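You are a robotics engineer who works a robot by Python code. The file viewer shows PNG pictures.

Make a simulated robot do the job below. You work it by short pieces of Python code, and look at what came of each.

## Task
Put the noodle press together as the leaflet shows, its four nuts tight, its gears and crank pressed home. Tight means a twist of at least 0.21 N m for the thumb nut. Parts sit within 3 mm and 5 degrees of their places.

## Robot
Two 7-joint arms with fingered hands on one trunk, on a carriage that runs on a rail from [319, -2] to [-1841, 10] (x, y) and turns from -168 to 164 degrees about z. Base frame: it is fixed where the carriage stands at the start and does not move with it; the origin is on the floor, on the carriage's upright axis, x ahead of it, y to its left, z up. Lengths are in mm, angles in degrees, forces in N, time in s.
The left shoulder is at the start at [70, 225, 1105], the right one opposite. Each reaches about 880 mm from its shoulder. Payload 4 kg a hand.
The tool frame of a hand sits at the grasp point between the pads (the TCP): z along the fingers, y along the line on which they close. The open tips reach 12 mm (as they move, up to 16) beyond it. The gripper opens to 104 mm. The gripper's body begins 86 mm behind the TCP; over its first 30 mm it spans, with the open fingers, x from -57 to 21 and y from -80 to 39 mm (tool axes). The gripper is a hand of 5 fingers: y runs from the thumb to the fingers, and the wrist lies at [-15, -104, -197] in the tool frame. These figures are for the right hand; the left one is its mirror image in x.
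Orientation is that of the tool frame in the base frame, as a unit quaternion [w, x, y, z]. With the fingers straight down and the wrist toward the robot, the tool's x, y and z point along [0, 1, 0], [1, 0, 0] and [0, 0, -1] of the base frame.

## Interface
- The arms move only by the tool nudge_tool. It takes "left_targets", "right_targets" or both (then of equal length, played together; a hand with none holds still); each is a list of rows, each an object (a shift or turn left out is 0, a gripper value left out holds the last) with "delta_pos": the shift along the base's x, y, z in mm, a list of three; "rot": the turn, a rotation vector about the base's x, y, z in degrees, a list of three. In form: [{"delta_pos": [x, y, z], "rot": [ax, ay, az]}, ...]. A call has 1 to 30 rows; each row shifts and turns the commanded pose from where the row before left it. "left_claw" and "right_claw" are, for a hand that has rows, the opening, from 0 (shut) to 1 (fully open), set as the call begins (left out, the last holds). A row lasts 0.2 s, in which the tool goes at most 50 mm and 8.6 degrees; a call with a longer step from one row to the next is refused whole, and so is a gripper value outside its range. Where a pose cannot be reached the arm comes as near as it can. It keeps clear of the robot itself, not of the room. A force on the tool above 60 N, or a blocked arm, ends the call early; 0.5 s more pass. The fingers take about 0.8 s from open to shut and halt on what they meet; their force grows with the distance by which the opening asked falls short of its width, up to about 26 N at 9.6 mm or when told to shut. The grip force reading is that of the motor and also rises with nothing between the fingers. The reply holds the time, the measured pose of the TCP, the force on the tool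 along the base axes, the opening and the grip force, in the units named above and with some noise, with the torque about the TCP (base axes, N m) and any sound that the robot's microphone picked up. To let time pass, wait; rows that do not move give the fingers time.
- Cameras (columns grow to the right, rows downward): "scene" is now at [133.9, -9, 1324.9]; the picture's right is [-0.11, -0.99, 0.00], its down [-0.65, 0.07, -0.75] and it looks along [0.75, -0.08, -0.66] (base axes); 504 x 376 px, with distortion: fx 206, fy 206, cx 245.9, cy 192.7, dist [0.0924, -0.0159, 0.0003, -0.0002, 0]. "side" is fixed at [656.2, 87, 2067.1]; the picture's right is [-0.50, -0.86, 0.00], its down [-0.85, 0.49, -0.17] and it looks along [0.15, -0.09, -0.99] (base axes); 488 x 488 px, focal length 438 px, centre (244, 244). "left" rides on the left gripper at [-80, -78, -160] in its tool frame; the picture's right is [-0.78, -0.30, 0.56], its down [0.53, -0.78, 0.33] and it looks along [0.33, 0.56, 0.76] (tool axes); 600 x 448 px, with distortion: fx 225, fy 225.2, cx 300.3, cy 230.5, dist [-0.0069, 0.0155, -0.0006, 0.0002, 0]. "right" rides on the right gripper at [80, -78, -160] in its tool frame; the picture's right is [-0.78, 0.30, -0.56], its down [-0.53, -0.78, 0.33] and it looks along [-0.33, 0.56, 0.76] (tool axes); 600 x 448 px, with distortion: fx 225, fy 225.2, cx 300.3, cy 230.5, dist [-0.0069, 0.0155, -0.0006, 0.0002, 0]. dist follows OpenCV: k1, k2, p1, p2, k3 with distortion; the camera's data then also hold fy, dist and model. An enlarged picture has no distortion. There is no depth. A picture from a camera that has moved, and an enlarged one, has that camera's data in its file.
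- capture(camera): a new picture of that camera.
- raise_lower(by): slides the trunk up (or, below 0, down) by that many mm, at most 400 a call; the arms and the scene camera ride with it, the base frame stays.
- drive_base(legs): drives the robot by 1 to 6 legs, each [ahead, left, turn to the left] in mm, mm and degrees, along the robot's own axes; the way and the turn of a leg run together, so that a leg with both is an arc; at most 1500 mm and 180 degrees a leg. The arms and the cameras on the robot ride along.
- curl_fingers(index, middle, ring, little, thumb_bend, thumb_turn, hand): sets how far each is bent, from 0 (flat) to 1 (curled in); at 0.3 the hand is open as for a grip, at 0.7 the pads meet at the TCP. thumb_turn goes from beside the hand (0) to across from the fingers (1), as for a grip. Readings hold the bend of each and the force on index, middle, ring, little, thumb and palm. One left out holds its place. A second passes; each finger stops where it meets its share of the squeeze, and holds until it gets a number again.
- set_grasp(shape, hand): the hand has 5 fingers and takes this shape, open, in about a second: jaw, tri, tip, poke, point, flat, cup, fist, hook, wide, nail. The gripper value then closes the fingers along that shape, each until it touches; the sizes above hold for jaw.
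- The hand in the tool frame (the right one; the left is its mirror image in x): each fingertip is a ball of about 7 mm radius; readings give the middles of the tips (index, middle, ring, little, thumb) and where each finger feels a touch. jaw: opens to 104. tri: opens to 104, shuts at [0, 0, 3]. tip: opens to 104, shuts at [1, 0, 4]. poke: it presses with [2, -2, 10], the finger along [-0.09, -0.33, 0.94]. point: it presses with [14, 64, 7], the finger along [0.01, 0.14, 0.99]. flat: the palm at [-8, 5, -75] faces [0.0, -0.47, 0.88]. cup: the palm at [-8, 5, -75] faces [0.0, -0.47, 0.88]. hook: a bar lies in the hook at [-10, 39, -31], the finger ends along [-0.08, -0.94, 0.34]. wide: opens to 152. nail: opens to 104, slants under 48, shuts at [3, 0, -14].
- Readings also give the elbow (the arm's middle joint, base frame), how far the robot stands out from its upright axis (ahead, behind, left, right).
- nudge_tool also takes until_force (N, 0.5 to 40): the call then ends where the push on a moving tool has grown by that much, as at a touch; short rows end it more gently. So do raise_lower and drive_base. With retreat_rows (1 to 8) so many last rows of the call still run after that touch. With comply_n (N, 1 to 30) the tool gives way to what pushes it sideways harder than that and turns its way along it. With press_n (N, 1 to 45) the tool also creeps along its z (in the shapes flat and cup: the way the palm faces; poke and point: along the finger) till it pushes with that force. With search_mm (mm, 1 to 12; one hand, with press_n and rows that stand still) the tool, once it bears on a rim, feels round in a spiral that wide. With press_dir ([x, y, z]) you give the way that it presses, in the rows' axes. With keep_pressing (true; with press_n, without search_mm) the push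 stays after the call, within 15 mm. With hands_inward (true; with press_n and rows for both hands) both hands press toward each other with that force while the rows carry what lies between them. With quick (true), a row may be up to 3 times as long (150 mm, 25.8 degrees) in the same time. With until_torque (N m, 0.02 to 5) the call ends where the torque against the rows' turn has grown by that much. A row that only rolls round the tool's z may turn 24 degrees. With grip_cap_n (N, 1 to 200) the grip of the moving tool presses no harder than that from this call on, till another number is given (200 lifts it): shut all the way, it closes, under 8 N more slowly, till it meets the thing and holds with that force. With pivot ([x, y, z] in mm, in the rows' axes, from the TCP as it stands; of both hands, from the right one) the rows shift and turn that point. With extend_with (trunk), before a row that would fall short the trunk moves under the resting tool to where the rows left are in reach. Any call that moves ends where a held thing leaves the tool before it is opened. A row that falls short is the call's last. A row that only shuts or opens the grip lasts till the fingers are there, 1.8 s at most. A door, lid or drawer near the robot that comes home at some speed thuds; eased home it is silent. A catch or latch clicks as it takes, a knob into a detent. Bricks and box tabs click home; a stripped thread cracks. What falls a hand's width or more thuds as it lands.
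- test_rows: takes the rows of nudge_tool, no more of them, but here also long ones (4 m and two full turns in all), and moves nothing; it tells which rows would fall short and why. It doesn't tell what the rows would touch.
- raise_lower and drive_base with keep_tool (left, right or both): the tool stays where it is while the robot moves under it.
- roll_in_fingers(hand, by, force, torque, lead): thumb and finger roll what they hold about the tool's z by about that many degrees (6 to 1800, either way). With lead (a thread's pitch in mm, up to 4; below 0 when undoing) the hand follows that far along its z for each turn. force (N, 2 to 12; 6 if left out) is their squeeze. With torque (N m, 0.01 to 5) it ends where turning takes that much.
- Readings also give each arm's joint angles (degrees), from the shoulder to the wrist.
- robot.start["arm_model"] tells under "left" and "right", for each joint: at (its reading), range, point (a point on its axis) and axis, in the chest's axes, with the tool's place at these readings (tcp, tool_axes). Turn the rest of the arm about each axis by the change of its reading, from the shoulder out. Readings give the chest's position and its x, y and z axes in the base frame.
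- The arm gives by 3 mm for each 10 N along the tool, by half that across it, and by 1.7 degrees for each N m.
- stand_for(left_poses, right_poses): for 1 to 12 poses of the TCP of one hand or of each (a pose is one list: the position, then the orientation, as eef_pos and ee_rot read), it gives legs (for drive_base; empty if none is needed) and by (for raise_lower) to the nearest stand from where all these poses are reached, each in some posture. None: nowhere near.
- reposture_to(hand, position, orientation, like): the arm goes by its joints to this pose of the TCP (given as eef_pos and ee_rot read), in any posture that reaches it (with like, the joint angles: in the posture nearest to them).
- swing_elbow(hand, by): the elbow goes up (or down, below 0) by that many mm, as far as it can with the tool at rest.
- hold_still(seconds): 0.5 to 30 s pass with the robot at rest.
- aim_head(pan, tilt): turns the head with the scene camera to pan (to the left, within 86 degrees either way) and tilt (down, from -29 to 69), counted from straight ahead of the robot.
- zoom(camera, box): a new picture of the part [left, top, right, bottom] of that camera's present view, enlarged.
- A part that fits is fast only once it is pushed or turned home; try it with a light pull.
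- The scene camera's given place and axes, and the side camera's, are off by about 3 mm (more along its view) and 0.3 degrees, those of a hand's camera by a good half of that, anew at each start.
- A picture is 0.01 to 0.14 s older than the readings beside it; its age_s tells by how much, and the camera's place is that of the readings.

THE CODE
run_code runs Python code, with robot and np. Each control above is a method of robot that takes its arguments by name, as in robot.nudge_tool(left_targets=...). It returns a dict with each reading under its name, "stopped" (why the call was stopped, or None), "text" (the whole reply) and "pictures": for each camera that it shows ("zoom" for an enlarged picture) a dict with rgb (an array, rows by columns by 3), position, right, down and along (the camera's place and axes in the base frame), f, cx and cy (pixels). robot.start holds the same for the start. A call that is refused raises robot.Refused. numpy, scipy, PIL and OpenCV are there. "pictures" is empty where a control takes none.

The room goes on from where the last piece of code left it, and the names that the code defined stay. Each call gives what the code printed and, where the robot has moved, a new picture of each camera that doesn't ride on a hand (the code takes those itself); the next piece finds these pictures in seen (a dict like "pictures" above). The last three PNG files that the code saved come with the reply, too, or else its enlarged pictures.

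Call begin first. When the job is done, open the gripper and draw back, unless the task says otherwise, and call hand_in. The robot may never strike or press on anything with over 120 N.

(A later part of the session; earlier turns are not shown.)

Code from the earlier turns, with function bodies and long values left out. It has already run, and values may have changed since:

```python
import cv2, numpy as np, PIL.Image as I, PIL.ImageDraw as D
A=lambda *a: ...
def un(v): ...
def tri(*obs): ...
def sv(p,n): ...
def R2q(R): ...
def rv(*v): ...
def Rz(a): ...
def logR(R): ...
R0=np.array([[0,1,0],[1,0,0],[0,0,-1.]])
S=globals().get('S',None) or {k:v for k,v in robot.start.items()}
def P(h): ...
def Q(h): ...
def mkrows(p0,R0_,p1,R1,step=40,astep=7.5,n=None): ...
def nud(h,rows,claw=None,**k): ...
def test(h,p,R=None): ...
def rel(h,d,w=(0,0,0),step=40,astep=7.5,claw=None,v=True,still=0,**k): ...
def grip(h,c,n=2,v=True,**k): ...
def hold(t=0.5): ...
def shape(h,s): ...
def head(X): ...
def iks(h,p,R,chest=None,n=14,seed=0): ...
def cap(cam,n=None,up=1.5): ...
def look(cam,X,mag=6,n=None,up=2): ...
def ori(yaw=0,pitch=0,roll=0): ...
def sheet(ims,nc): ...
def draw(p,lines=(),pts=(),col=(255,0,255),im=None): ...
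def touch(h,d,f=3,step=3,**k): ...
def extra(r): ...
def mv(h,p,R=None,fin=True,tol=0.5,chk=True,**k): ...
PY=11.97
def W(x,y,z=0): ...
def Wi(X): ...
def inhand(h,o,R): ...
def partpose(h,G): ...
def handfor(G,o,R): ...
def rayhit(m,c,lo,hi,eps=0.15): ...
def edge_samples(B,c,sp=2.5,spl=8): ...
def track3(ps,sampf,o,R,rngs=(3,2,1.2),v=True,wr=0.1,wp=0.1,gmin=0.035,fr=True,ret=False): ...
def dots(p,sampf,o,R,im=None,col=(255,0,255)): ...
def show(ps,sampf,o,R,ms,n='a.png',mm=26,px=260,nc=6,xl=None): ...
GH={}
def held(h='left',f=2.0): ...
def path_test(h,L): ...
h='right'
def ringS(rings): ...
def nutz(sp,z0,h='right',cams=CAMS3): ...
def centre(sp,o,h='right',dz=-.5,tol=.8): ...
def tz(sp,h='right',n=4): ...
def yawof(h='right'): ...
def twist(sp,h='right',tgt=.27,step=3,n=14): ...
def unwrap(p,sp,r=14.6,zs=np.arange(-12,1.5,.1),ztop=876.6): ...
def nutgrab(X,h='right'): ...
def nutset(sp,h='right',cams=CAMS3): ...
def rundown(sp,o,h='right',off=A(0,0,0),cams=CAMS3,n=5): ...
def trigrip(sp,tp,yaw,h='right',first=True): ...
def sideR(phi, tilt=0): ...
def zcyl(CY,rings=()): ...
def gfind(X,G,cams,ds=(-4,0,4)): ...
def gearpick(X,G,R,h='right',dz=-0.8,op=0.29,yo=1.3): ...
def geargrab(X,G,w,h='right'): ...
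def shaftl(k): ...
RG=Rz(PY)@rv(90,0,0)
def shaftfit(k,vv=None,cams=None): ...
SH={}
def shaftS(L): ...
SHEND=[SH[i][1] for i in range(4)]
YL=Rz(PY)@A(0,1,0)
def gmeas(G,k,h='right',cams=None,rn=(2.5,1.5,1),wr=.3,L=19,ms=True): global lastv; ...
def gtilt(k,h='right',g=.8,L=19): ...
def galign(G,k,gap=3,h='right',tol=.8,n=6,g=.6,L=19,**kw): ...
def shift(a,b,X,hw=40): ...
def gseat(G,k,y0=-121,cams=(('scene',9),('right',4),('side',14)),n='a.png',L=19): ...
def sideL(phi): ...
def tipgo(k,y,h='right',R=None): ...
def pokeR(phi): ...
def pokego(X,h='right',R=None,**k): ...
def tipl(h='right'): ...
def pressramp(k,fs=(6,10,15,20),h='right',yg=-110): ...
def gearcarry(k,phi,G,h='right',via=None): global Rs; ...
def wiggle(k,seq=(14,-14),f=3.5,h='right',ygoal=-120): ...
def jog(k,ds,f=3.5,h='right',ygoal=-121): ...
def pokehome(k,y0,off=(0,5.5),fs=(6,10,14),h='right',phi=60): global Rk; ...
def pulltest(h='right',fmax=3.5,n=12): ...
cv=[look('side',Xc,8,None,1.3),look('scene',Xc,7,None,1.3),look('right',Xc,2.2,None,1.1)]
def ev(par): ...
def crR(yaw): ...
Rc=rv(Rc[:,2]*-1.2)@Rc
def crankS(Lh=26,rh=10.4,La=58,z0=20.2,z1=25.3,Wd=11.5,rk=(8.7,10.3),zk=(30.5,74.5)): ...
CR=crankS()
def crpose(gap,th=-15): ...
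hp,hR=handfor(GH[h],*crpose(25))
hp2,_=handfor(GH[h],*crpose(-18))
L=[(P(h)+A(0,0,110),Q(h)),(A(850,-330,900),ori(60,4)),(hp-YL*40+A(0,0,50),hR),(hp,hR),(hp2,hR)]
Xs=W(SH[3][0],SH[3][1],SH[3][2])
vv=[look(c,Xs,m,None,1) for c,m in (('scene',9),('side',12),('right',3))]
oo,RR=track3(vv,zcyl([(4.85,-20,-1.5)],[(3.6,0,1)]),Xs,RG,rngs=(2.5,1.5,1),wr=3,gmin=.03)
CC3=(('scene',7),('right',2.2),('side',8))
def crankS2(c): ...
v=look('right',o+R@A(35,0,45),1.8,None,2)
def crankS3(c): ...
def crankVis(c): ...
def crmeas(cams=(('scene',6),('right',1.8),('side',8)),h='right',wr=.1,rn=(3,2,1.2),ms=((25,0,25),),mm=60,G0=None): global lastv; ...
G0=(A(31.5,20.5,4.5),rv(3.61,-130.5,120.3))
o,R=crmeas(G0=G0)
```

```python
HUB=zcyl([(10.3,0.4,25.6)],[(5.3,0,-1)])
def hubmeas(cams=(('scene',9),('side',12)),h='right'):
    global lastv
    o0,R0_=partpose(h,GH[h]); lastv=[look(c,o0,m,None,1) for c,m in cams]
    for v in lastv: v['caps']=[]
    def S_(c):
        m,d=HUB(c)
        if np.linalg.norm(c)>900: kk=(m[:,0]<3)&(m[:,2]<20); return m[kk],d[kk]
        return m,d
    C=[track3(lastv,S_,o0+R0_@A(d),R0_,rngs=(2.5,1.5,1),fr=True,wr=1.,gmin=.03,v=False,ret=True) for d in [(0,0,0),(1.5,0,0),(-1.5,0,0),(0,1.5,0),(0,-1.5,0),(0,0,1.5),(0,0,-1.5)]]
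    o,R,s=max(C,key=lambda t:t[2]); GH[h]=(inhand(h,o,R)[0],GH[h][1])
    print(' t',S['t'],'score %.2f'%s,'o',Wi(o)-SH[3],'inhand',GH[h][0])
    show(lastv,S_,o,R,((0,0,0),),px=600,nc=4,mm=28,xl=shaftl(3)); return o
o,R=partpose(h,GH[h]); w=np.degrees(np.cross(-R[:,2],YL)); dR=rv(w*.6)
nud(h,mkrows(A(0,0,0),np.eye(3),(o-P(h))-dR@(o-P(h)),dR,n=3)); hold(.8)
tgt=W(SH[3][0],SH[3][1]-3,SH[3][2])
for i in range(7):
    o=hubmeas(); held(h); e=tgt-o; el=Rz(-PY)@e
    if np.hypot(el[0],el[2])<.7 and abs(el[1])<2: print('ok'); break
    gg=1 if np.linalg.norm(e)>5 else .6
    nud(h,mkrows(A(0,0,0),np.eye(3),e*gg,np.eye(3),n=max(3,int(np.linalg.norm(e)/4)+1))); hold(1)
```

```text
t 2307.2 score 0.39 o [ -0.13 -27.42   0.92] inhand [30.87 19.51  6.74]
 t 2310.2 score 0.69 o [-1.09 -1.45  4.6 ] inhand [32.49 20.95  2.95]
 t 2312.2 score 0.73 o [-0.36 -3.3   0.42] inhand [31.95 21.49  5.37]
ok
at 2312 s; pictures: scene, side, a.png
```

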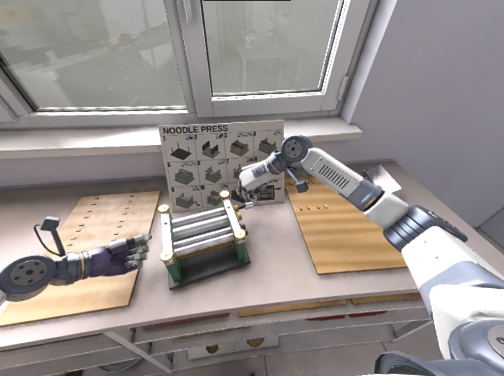

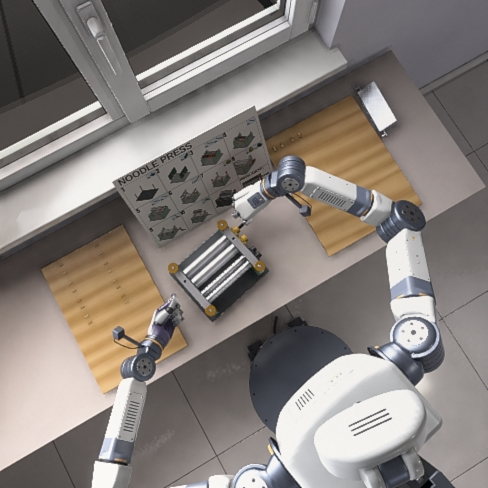

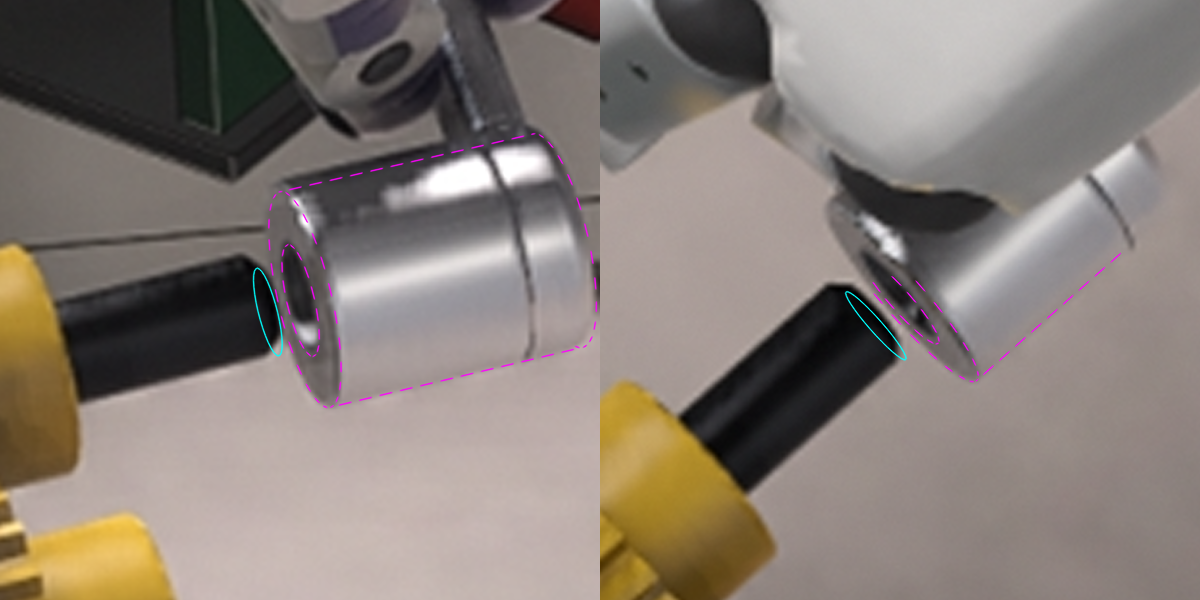

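```python
y0=Wi(P(h))[1]
r=touch(h,YL*23+Rz(PY)@A(.5,0,0),f=3,step=1.2); r2=hold(.6); print(Wi(P(h))[1]-y0,Rz(-PY)@A(r2['right_mean force']),S['right_touch'])
o=hubmeas()
a=look('right',o,1.8,'b.png',1.5)
```

```text
touch r p [918.3 -47.3 841.9] rot [ -9.39 -19.42 100.37] F [ 0.5 -0.1  0.1] T [0.0, 0.03, 0.01] gap 0.3 ff [7.9, 7.8, 0.0, 0.1, 15.9, 0.0]  heard: snap
22.561754355294738 [ 0.47 -0.52 -0.04] [[8.2, 0.9, 3.7], [-8.0, 2.8, 3.8], None, None, [0.2, -3.8, 2.3]]
 t 2317.0 score 0.70 o [ 0.07 18.71 -0.24] inhand [32.51 20.95  4.89]
at 2317 s; pictures: scene, side, a.png, b.png
```

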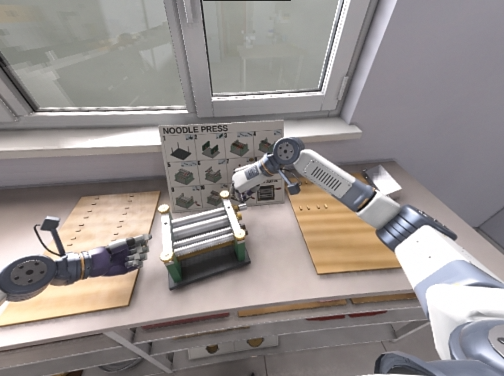

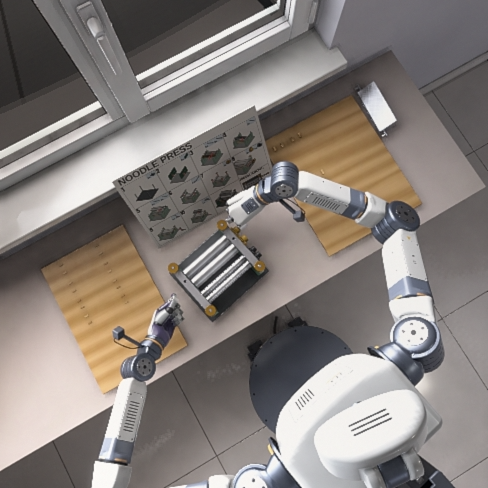

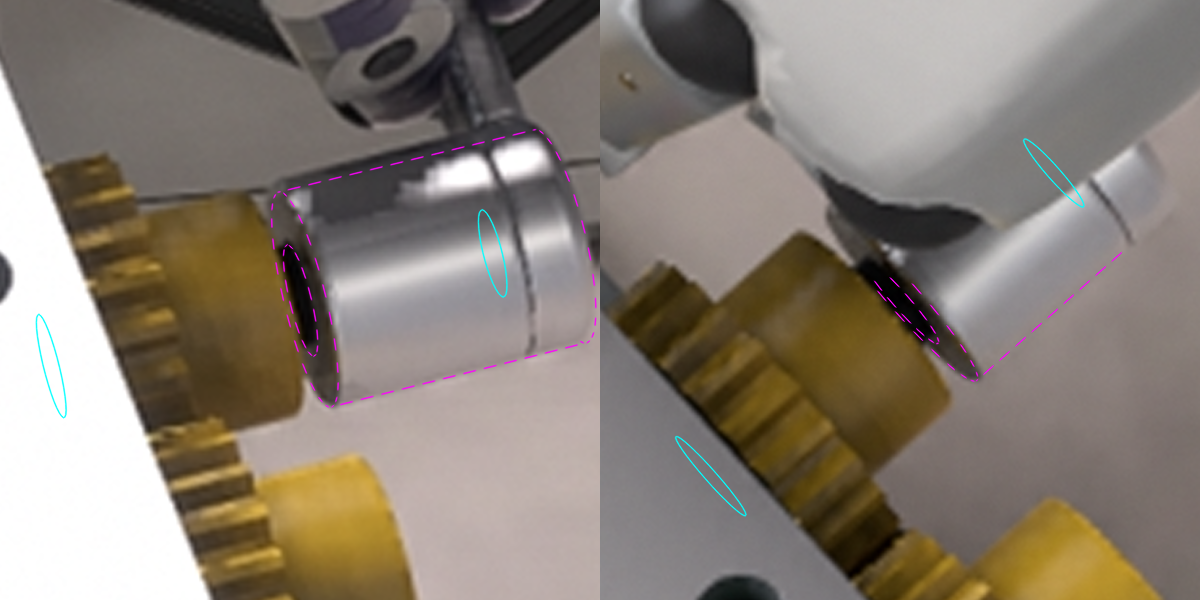

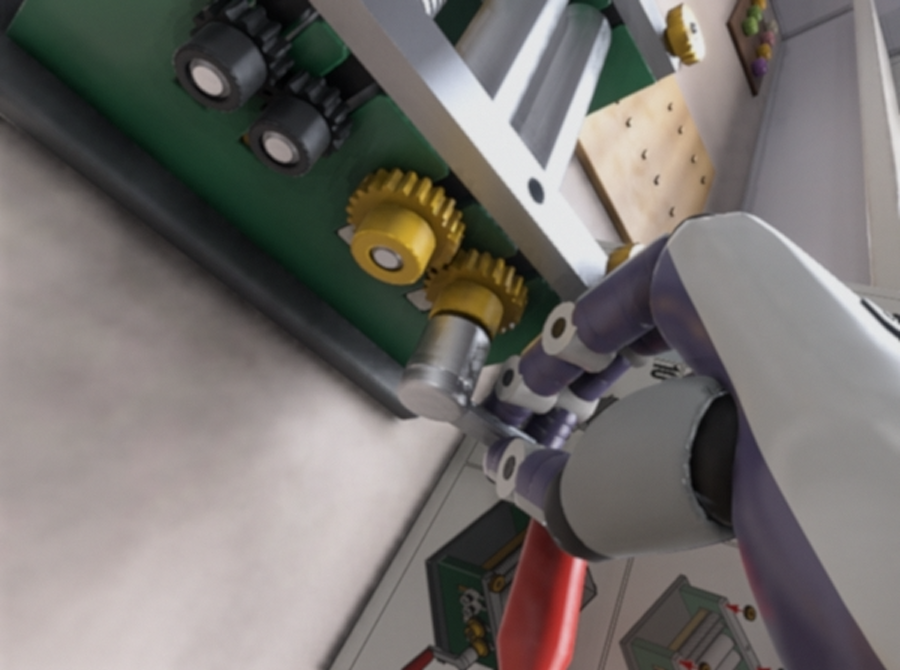

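```python
Fm=pulltest(n=6,fmax=2.8)
rel(h,YL*1.5,step=1,v=False)
r=grip(h,0.11,n=5)
r=hold(2); print(extra(r))
rel(h,-YL*2+A(0,0,30),step=6); rel(h,-YL*30+A(0,0,50),step=15); hold(1)
ims=[look('scene',W(46,-160,50),5,None,1.5)['rgb'],look('right',W(46,-160,50),1.6,None,1.3)['rgb']]
sv(sheet(ims,2),'a.png')
```

```text
-146.6 [-0.11  1.46 -0.61] 
-147.5 [-1.21  4.34 -0.95] 
grip r p [918.4 -51.9 840.5] rot [ -9.49 -19.54 100.48] F ('mean', [-1.14, -2.77, -1.1]) T [0.16, -0.05, 0.14] gap 12.4 ff [0.0, 6.0, 0.0, 0.0, 0.0, 0.0]  

rel r p [919.6 -48.4 871.4] rot [ -9.39 -19.42 100.37] F [-0.4 -0.7 -0.3] T [-0.01, 0.01, 0.01] gap 12.6 ff [0.0, 0.1, 0.0, 0.0, 0.0, 0.0]  
rel r p [925.4 -79.  921. ] rot [ -9.39 -19.42 100.37] F [0.1 0.  0. ] T [0.02, 0.0, -0.01] gap 12.6 ff [0.1, 0.1, 0.0, 0.1, 0.1, 0.1]
at 2328 s; pictures: scene, side, a.png
```

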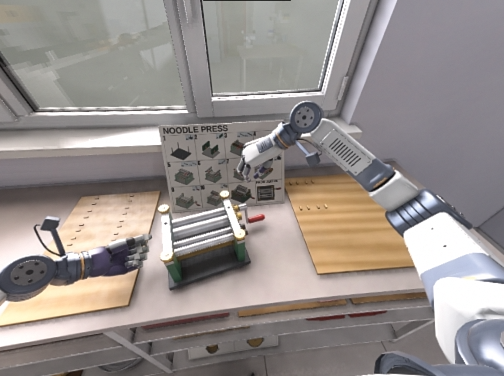

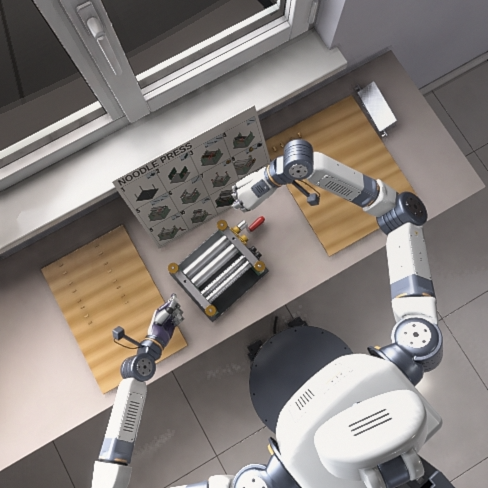

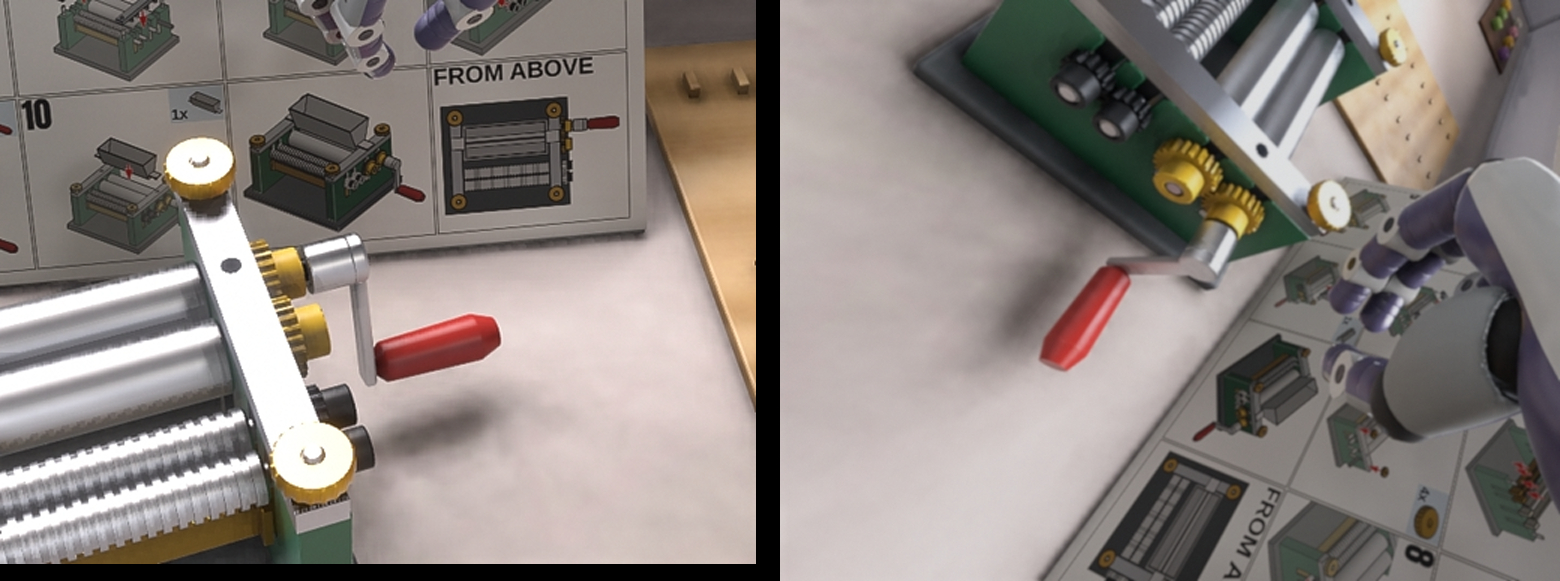

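```python
def crtheta(cams=(('scene',6),('right',2.5),('side',8)),ths=range(70,150,6),n='a.png'):
    X=W(47,-170,45); vv=[look(c,X,m,None,1.2) for c,m in cams]
    C=[]
    for th in ths:
        o,R=crpose(0,th); o=W(SH[3][0],-124.3,SH[3][2])
        C.append(track3(vv,crankS3,o,R,rngs=(3,2,1.2),fr=True,wr=.1,wp=.5,gmin=.03,v=False,ret=True))
    o,R,s=max(C,key=lambda t:t[2]); Rl=Rz(-PY)@R; th=np.degrees(np.arctan2(-Rl[2,0],Rl[0,0]))
    print('score %.2f'%s,'o',Wi(o),'theta %.1f'%th,'axis',-Rl[[0,2],2]*57.3,'handle',Wi(o+R@A(58,0,55)))
    show(vv,crankS3,o,R,((30,0,35),),n,px=550,nc=4,mm=58); return th,o,R
th,o,R=crtheta()
```

```text
score 0.54 o [  46.14 -124.42   73.82] theta 105.9 axis [ 0.29 -0.06] handle [  29.97 -179.4    18.1 ]
at 2328 s; pictures: a.png
```

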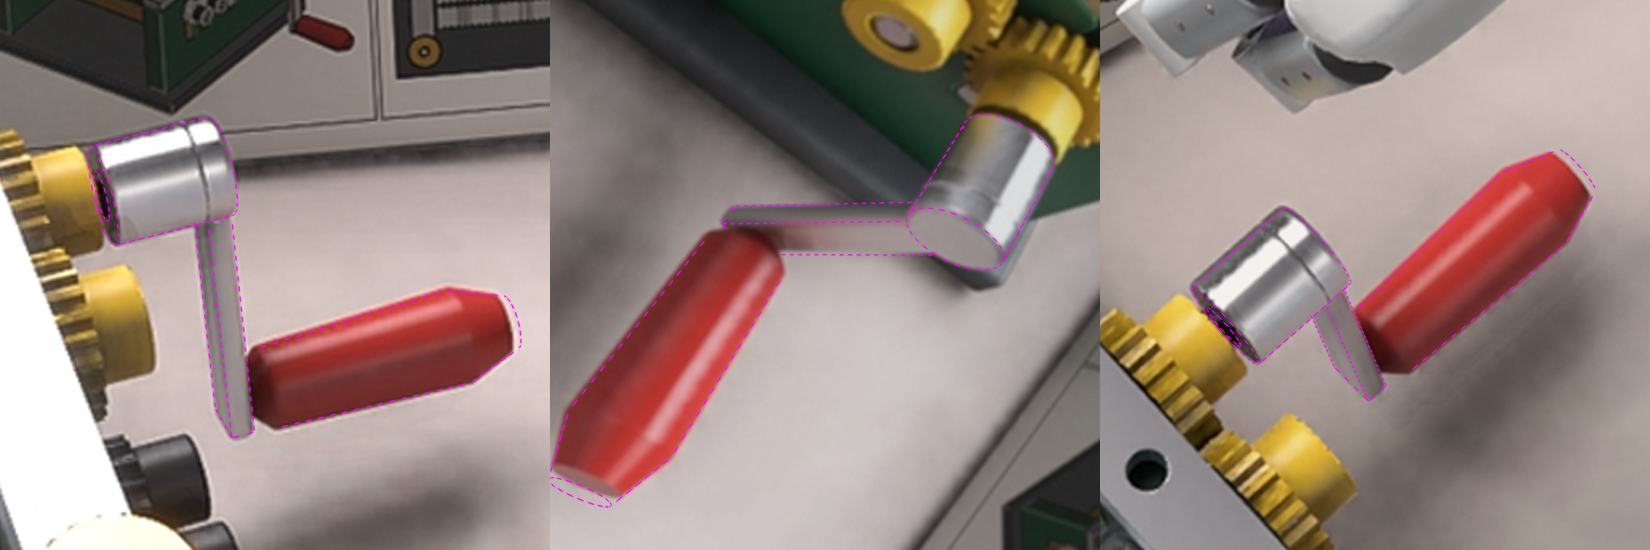

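```python
XL=Rz(PY)@A(1,0,0)
shape(h,'poke'); hold(.5)
Rk=ori(PY+90,17)
pokego(W(0,-196,110),fin=False)
pokego(W(3,-195,17),step=15,tol=.8); hold(.5); print(tipl())
r=rel(h,XL*21,step=1.5); hold(.6); print(tipl())
th,o,R=crtheta(cams=(('scene',6),('side',8),('right',2)),ths=range(86,108,4))
```

```text
poke r p [925.4 -79.1 921.1] rot [ -9.39 -19.42 100.37] F [-0.8  0.   0. ] T [0.02, 0.01, -0.02] gap 0.3 ff [0.1, 0.0, 0.0, 0.0, 0.1, 0.0]  
go err 2.5/0.2 r p [ 857.1 -114.2  870.4] rot [ 14.89 -12.28 101.24] F [-0.2 -0.6 -0.6] T [0.0, 0.01, 0.01] gap 0.3 ff [0.0, 0.0, 0.0, 0.0, 0.0, 0.0]  
fine 3 err [0.06 0.07 0.24]/0.12 r p [ 859.8 -111.3  775.5] rot [ 15.16 -12.37 101.1 ] F [0.2 0.1 1.2] T [0.03, -0.01, 0.02] gap 0.3 ff [0.0, 0.0, 0.1, 0.0, 0.0, 0.1]  
[   3.06 -195.03   17.14]
rel r p [ 882.3 -107.7  775.3] rot [ 15.16 -12.37 101.1 ] F [-0.5 -0.3 -0.1] T [0.0, -0.01, -0.03] gap 0.3 ff [0.3, 0.0, 0.0, 0.1, 0.1, 0.1]  
[  25.88 -195.88   17.04]
score 0.57 o [  46.61 -124.66   72.57] theta 93.1 axis [0.01 0.13] handle [  43.43 -179.52   14.53]
at 2340 s; pictures: scene, side, a.png
```

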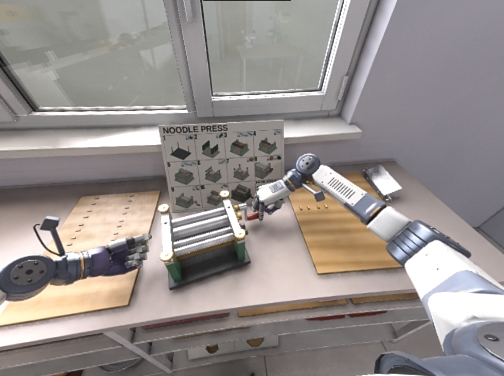

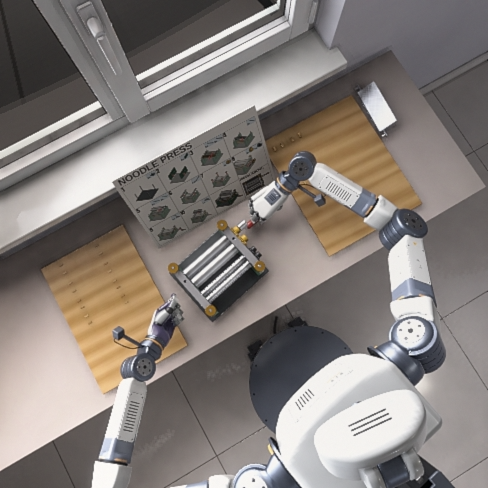

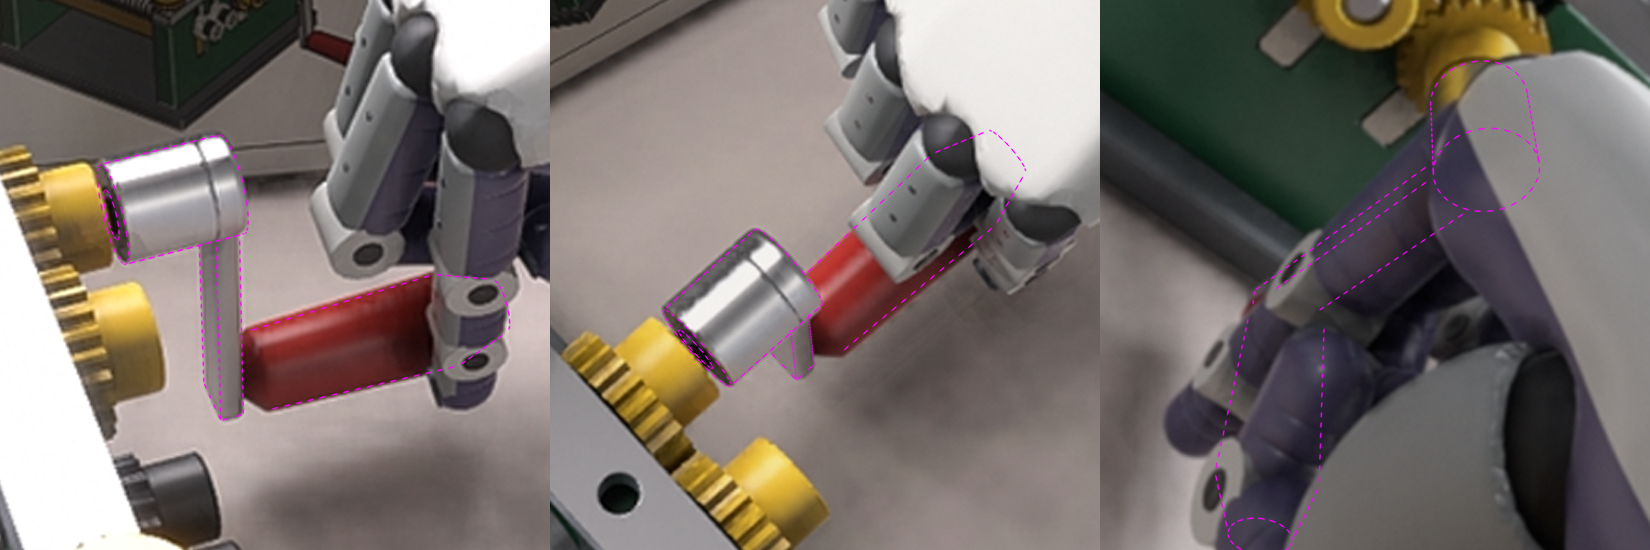

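```python
r=rel(h,XL*2.6,step=.9); hold(.6); print(tipl())
rel(h,-XL*15,step=5,v=False); rel(h,A(0,0,110)-YL*20,step=20,v=False); hold(.6)
th,o,R=crtheta(ths=range(84,100,4),n='b.png')
Xh=A(1015,-615,770)
shape(h,'tri'); grip(h,0.5,n=3)
mv(h,A(900,-400,930),ori(40,10),fin=False)
print(test(h,A(960,-560,900),ori(10,20)))
mv(h,A(960,-560,900),ori(10,20),fin=False); head(Xh); hold(.5)
hv=[look('side',Xh,6,None,1.3),look('scene',Xh,7,None,1.3),look('right',Xh,2.2,None,1.1)]
sv(sheet([v['rgb'] for v in hv],3),'a.png')
```

```text
rel r p [ 884.8 -107.4  775.3] rot [ 15.16 -12.37 101.1 ] F [0.2 0.5 0.2] T [0.01, -0.04, -0.01] gap 0.3 ff [0.2, 0.0, 0.1, 0.0, 0.1, 0.0]  
[  28.54 -196.34   17.14]
score 0.56 o [  46.33 -124.62   73.02] theta 91.4 axis [0.24 0.06] handle [  44.67 -179.55   14.98]
tri r p [ 873.  -129.6  885. ] rot [ 15.18 -12.38 101.11] F [-0.3  0.4  0. ] T [-0.02, 0.0, -0.01] gap 95.7 ff [0.0, 0.1, 0.0, 0.0, 0.0, 0.0]  
grip r p [ 873.  -129.6  885. ] rot [ 15.18 -12.38 101.11] F ('mean', [0.1, 0.21, 0.13]) T [0.0, -0.01, 0.03] gap 52.1 ff [0.0, 0.0, 0.1, 0.1, 0.0, 0.1]  
go err 2.4/0.4 r p [ 901.4 -401.7  930.9] rot [ 3.73 -9.86 39.85] F [-0.2 -0.5  0.2] T [0.01, 0.04, 0.01] gap 51.8 ff [0.0, 0.1, 0.0, 0.0, 0.1, 0.0]  
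every row is in reach
right fingertips at the last pose, as now bent (base frame): [[989.0, -544.0, 907.0], [992.0, -561.0, 907.0], [938.0, -587.0, 950.0], [937.0, -599.0, 955.0], [928.0, -564.0, 885.0]]
go err 3.3/0.4 r p [ 957.3 -558.1  900.4] rot [  1.55 -19.65   9.95] F [-0.4 -0.6  0.2] T [0.03, 0.01, -0.02] gap 51.8 ff [0.1, 0.0, 0.0, 0.1, 0.1, 0.0]
at 2353 s; pictures: scene, side, b.png, a.png
```

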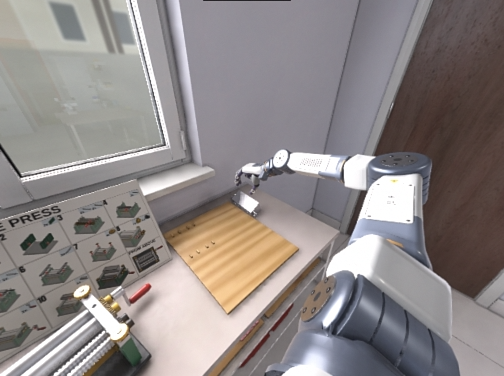

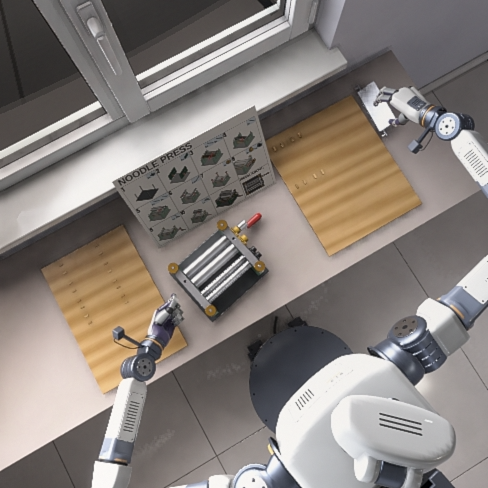

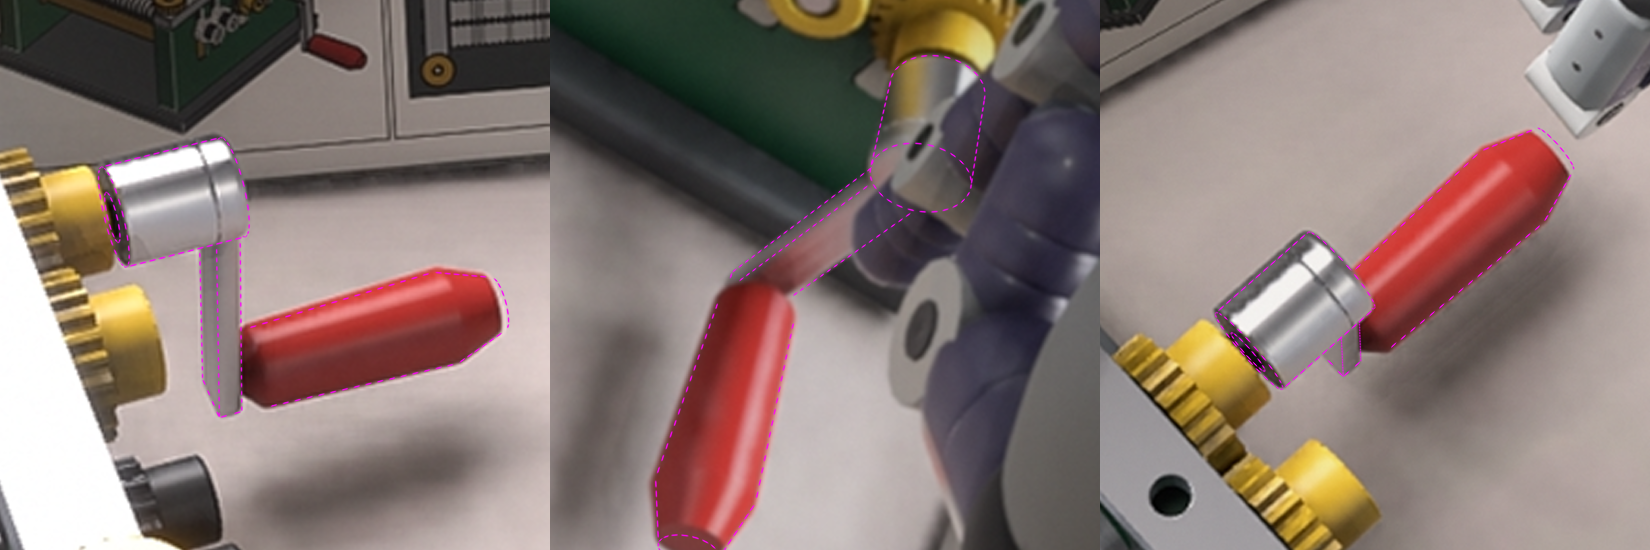

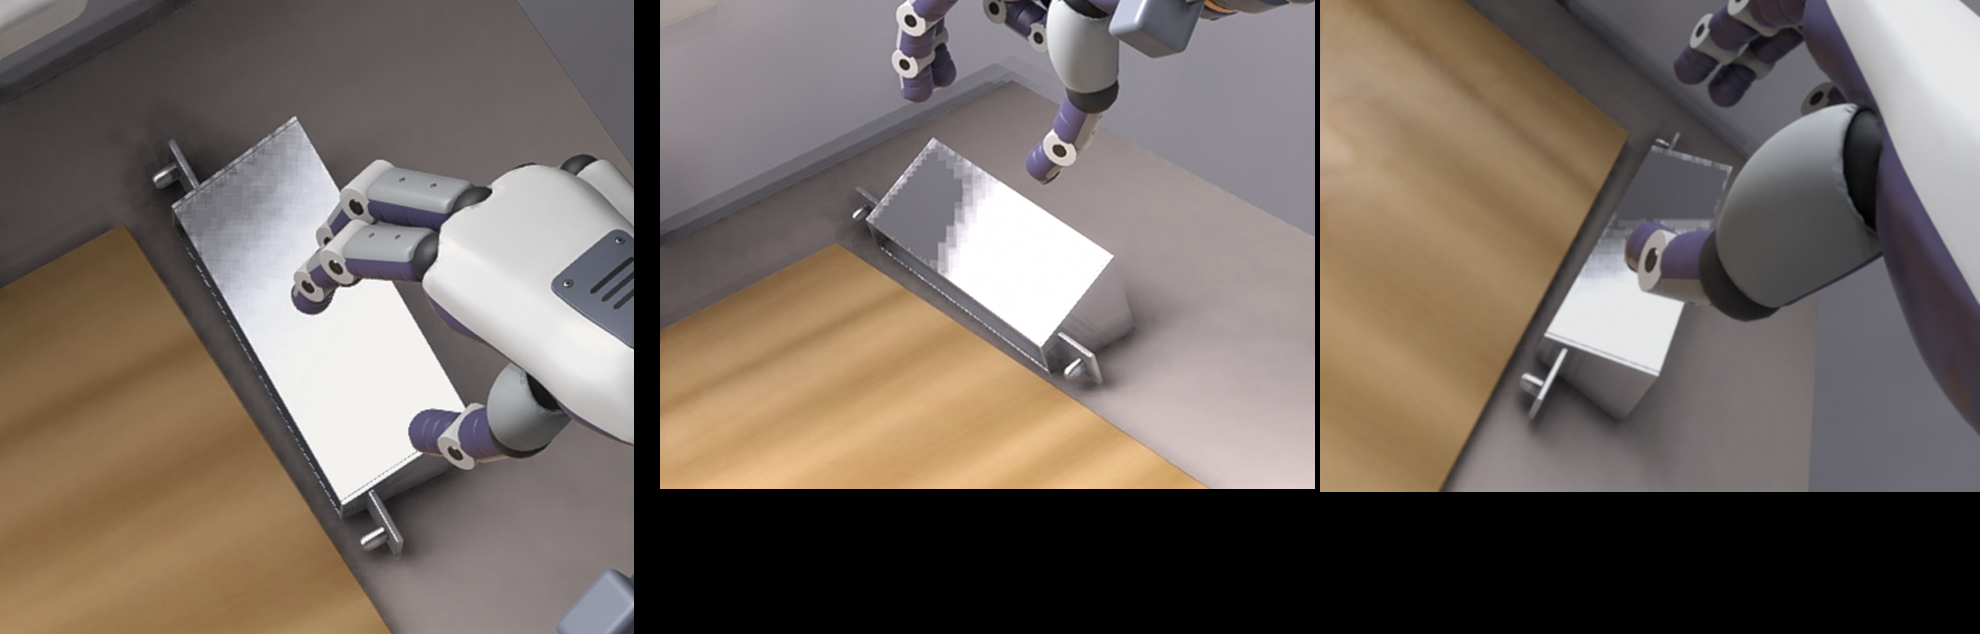

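```python
a,b,c=hv
HPt={'A':((174,208),(868,219),(1653,150)),'B':((296,118),(934,140),(1731,168)),'C':(None,(1113,257),(1659,374)),'D':((341,502),(1043,344),(1547,334)),'E':(None,(1134,330),(1626,418)),'F':((343,517),(1053,370),(1540,357)),
'pinN':((365,543),(1068,376),(1525,383)),'pinF':((157,181),(856,216),(1660,143)),'tabNtop':((397,541),(1094,352),(1537,407)),'tabNroot':((375,492),(1062,335),(1565,352))}
HP={}
for n,(u1,u2,u3) in HPt.items():
    obs=[(a,u1)] if u1 else []; obs+=[(b,(u2[0]-660,u2[1])),(c,(u3[0]-1320,u3[1]))]
    HP[n],e=tri(*obs); print(n,HP[n],e)
d=lambda p,q: np.linalg.norm(HP[p]-HP[q])
print('len',d('A','D'),d('B','C'),'slant',d('A','B'),d('C','D'),'mouth',d('C','E'),'bottom',d('D','F'),'pins',d('pinN','pinF'))
print(S['robot x, y, heading'])
```

```text
A [1091.39 -595.31  759.3 ] [0.6  1.3  1.25]
B [1088.26 -641.3   793.22] [0.23 0.05 0.22]
C [ 943.14 -631.    793.03] [0.15 0.15]
D [ 945.87 -583.34  761.48] [1.1  1.13 0.16]
E [ 945.21 -651.94  734.81] [0.14 0.14]
F [ 944.79 -590.94  741.35] [1.11 0.55 0.75]
pinN [ 929.07 -587.33  749.02] [0.15 1.12 1.18]
pinF [1108.23 -600.27  751.52] [1.05 0.74 1.13]
tabNtop [ 917.77 -591.36  767.16] [2.27 1.15 2.19]
tabNroot [ 942.61 -595.13  763.4 ] [0.6  0.22 0.39]
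len 146.0288284871831 145.48409336988362 slant 57.23087076819409 57.220715172268946 mouth 61.90849941112804 bottom 21.5441914208177 pins 179.64635652118187
[307.9, -3.1, 10.3]
at 2353 s; pictures: none, as the robot has not moved
```

```python
mv(h,A(860,-520,900),ori(-10,25),fin=False); hold(.5)
hv=[look('side',Xh,6,None,1.3),look('scene',Xh,7,None,1.3),look('right',Xh,3,None,1.1)]
def hopS(wt=28,wb=10.3,zt=45.5,zb=-9,Lh=73,tw=11,tt=3,tl=100,pl=12,pr=4):
    V={(sx,sy,k):A(sx*(wb,wt)[k],sy*Lh,(zb,zt)[k]) for sx in(-1,1) for sy in(-1,1) for k in(0,1)}
    al=np.arctan2(wt-wb,zt-zb)
    PL=[(A(s*np.cos(al),0,-np.sin(al)),A(s*wb,0,zb)) for s in(-1,1)]+[(A(0,s,0),A(0,s*Lh,0)) for s in(-1,1)]+[(A(0,0,1),A(0,0,zt)),(A(0,0,-1),A(0,0,zb))]
    E=[(V[sx,-1,k],V[sx,1,k]) for sx in(-1,1) for k in(0,1)]+[(V[-1,sy,k],V[1,sy,k]) for sy in(-1,1) for k in(0,1)]+[(V[sx,sy,0],V[sx,sy,1]) for sx in(-1,1) for sy in(-1,1)]
    def hid(m,c):
        t0=np.zeros(len(m)); t1=np.ones(len(m)); d=c-m
        for n,p in PL:
            a_=(m-p)@n+.3; b_=d@n; b_=np.where(np.abs(b_)<1e-9,1e-9,b_); t=-a_/b_
            t0=np.where(b_<0,np.maximum(t0,t),t0); t1=np.where(b_>0,np.minimum(t1,t),t1)
        return t1>t0
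    TB=[((-tw,min(s*Lh,s*tl),0),(tw,max(s*Lh,s*tl),tt)) for s in(-1,1)]
    def f(c):
        m=[];d=[]
        for p,q in E:
            L=np.linalg.norm(q-p)
            for t in np.linspace(1.5/L,1-1.5/L,int(L/(3 if L<70 else 6))): m.append(p+(q-p)*t); d.append((q-p)/L)
        m2,d2=edge_samples(TB,c,2.5,2.5); m=np.r_[A(m),m2]; d=np.r_[A(d),d2]
        for s in(-1,1):
            off=A(0,s*89.85,0); m3,d3=zcyl([(pr,-pl+1,-.5)])(c-off); m=np.r_[m,m3+off]; d=np.r_[d,d3]
        ok=~hid(m,c)
        for lo,hi in TB: ok&=~rayhit(m,c,lo,hi)
        return m[ok],d[ok]
    f.al=np.degrees(al); f.p=dict(wt=wt,wb=wb,zt=zt,zb=zb); return f
def hoplie(S_,xy,yaw):
    al=np.radians(S_.al); u=Rz(yaw)@A(0,-np.cos(al),np.sin(al)); y=Rz(yaw)@A(1,0,0); R=np.c_[np.cross(y,u),y,u]
    w0=S_.p['wb']-S_.p['zb']*np.tan(al); return A(xy[0],xy[1],741+w0*np.cos(al)),R
hp_=dict(wt=28.,wb=10.3,zt=45.5,zb=-9.,tw=11.,pl=12.,tl=100.)
HS=hopS(**hp_); oh,Rh=hoplie(HS,(1017.5,-601),-4.1); print(Rh,oh)
C=[track3(hv,HS,oh+A(dx,dy,0),Rh,rngs=(3,2,1.2),fr=False,v=False,ret=True,wr=.2) for dx in(-1.5,1.5) for dy in(-3,0,3)]
oh,Rh,s=max(C,key=lambda t:t[2]); print(oh,Rh,s)
show(hv,HS,oh,Rh,((0,-72,15),(0,72,15)),px=480,nc=2,mm=45)
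```

```text
go err 2.9/0.5 r p [ 860.7 -519.6  897.2] rot [ -1.72 -24.95 -10.06] F [-0.2 -0.4  1.2] T [-0.01, 0.01, -0.01] gap 51.8 ff [0.0, 0.0, 0.0, 0.0, 0.0, 0.0]  
[[-0.02  1.   -0.07]
 [-0.31 -0.07 -0.95]
 [-0.95  0.    0.31]] [1017.5  -601.    753.58]
[1017.06 -601.74  753.09] [[-0.03  1.   -0.08]
 [-0.31 -0.08 -0.95]
 [-0.95 -0.01  0.31]] 0.3388203017832647
at 2355 s; pictures: scene, side, a.png
```

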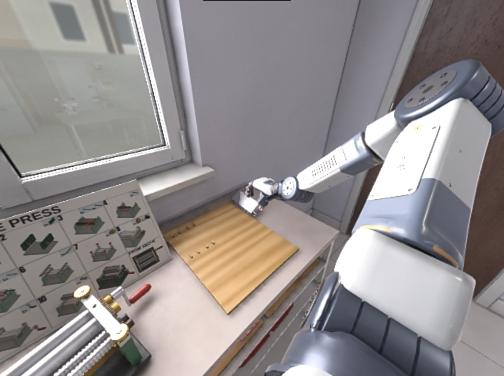

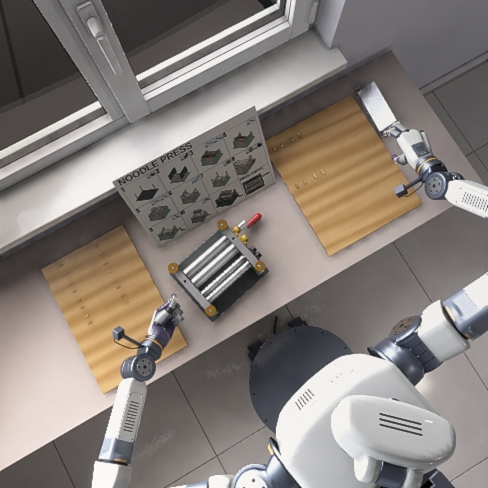

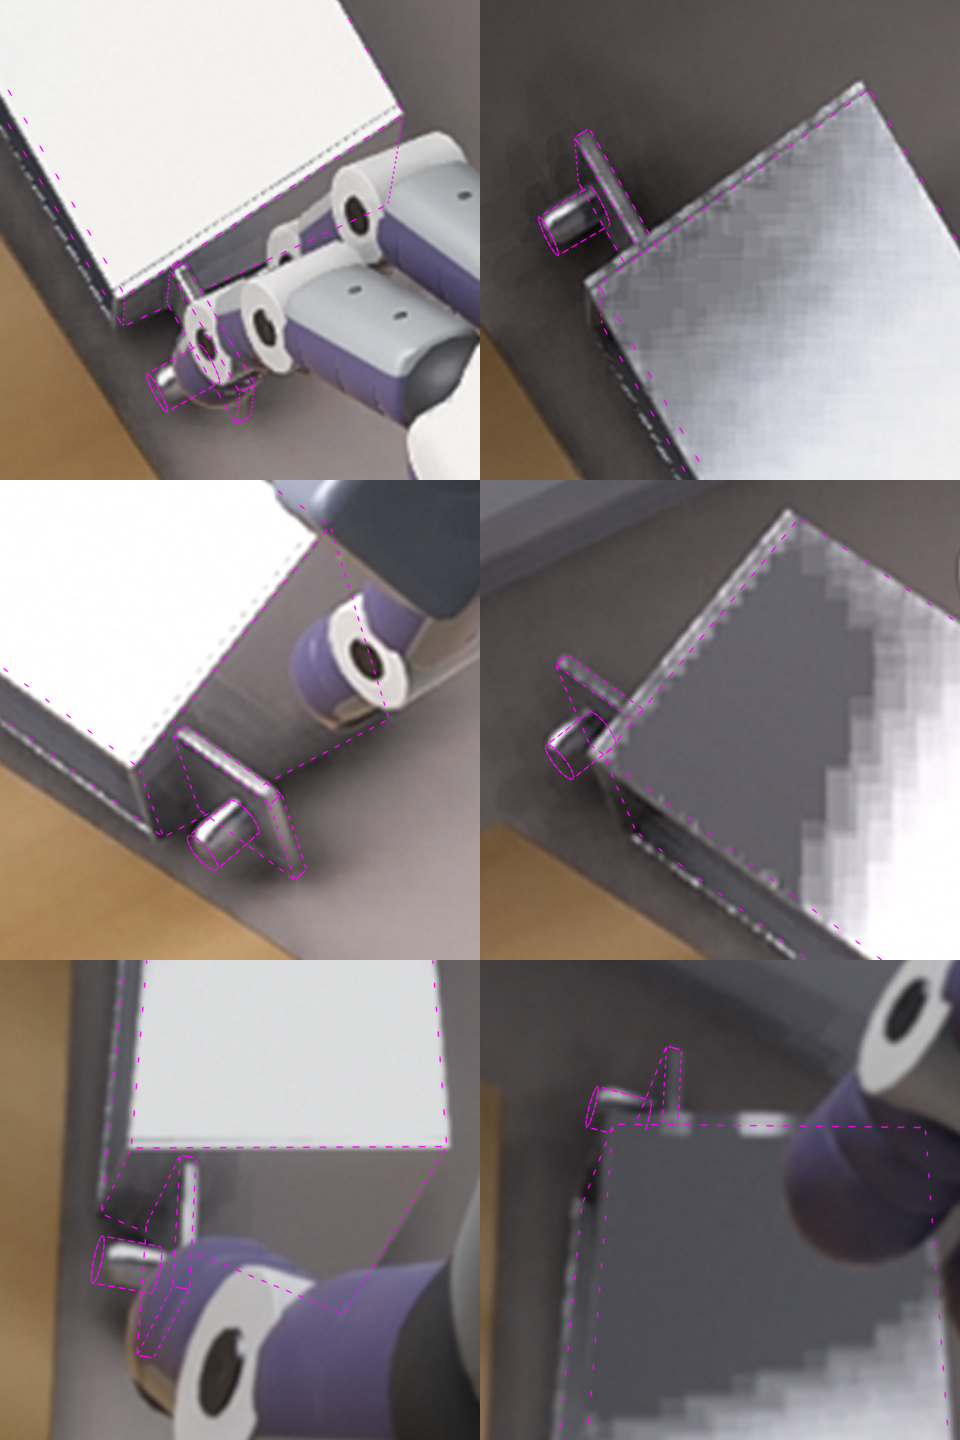

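```python
hp_.update(Lh=74,zb=-10.5,pl=10.8,wb=10.); HS=hopS(**hp_)
oh,Rh=track3(hv,HS,oh,Rh,rngs=(2,1.2),fr=False,wr=.2); print(oh,Rh)
p=cap('side',None,2)
im=draw(p,[[A(637,-300,741),A(637,-780,741),A(1150,-780,741)],[A(637,-730,741),A(1150,-730,741)],[A(685,-573,750.6),A(1100,-573,750.6)]])
sv(cv2.resize(im[60:560,560:976],None,fx=2,fy=2),'a.png')
def wallpinch(o,R,depth=20,side=-1):
    al=np.radians(HS.al); n=R@A(side*np.cos(al),0,-np.sin(al)); s=R@A(-side*np.sin(al),0,-np.cos(al))
    c=o+R@A(side*HS.p['wt'],0,HS.p['zt'])+s*depth-n*1.0
    Rt=np.c_[np.cross(-n,s),-n,s]; return c-Rt@A(0,0,3.6),Rt
for X,yaw in((800,-4),(770,-4),(770,-20),(800,-30),(850,-45)):
    o_,R_=hoplie(HS,(X,-601),yaw); pp,Rt=wallpinch(o_,R_)
    q=iks(h,pp,Rt) if False else None
    print(X,yaw,test(h,pp-Rt[:,2]*50,Rt)[:260].replace('\n',' '))
    print(robot.stand_for(right_poses=[[*map(float,pp),*R2q(Rt)],[*map(float,pp-Rt[:,2]*50),*R2q(Rt)]])['text'][:200])
```

```text
trk n [218, 227, 147] mad 0.30 score 0.47
[1017.94 -601.9   753.2 ] [[-0.03  1.   -0.07]
 [-0.31 -0.08 -0.95]
 [-0.95 -0.01  0.32]]
800 -4 right hand would fall short: row 1 (row 1: joint 1, 5 at its end (1 is at the shoulder); short by 10.0 mm and 6.0 degrees; the last pose is in reach with the trunk moved by -50.0 mm; with extend_with the robot looks for a place from which the rows are in reach
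legs: None
by: None
770 -4 every row is in reach right fingertips at the last pose, as now bent (base frame): [[774.0, -681.0, 785.0], [756.0, -680.0, 785.0], [739.0, -704.0, 853.0], [727.0, -708.0, 857.0], [768.0, -642.0, 840.0]]
legs: None
by: None
770 -20 every row is in reach right fingertips at the last pose, as now bent (base frame): [[753.0, -679.0, 785.0], [736.0, -673.0, 785.0], [712.0, -692.0, 853.0], [699.0, -692.0, 857.0], [757.0, -640.0, 840.0]]
legs: []
by: -100.0
800 -30 every row is in reach right fingertips at the last pose, as now bent (base frame): [[769.0, -675.0, 785.0], [754.0, -666.0, 785.0], [727.0, -680.0, 853.0], [715.0, -678.0, 857.0], [781.0, -637.0, 840.0]]
legs: []
by: -100.0
850 -45 every row is in reach right fingertips at the last pose, as now bent (base frame): [[802.0, -664.0, 785.0], [789.0, -652.0, 785.0], [760.0, -658.0, 853.0], [748.0, -653.0, 857.0], [822.0, -631.0, 840.0]]
legs: []
by: -100.0
at 2355 s; pictures: scene, side, a.png
```

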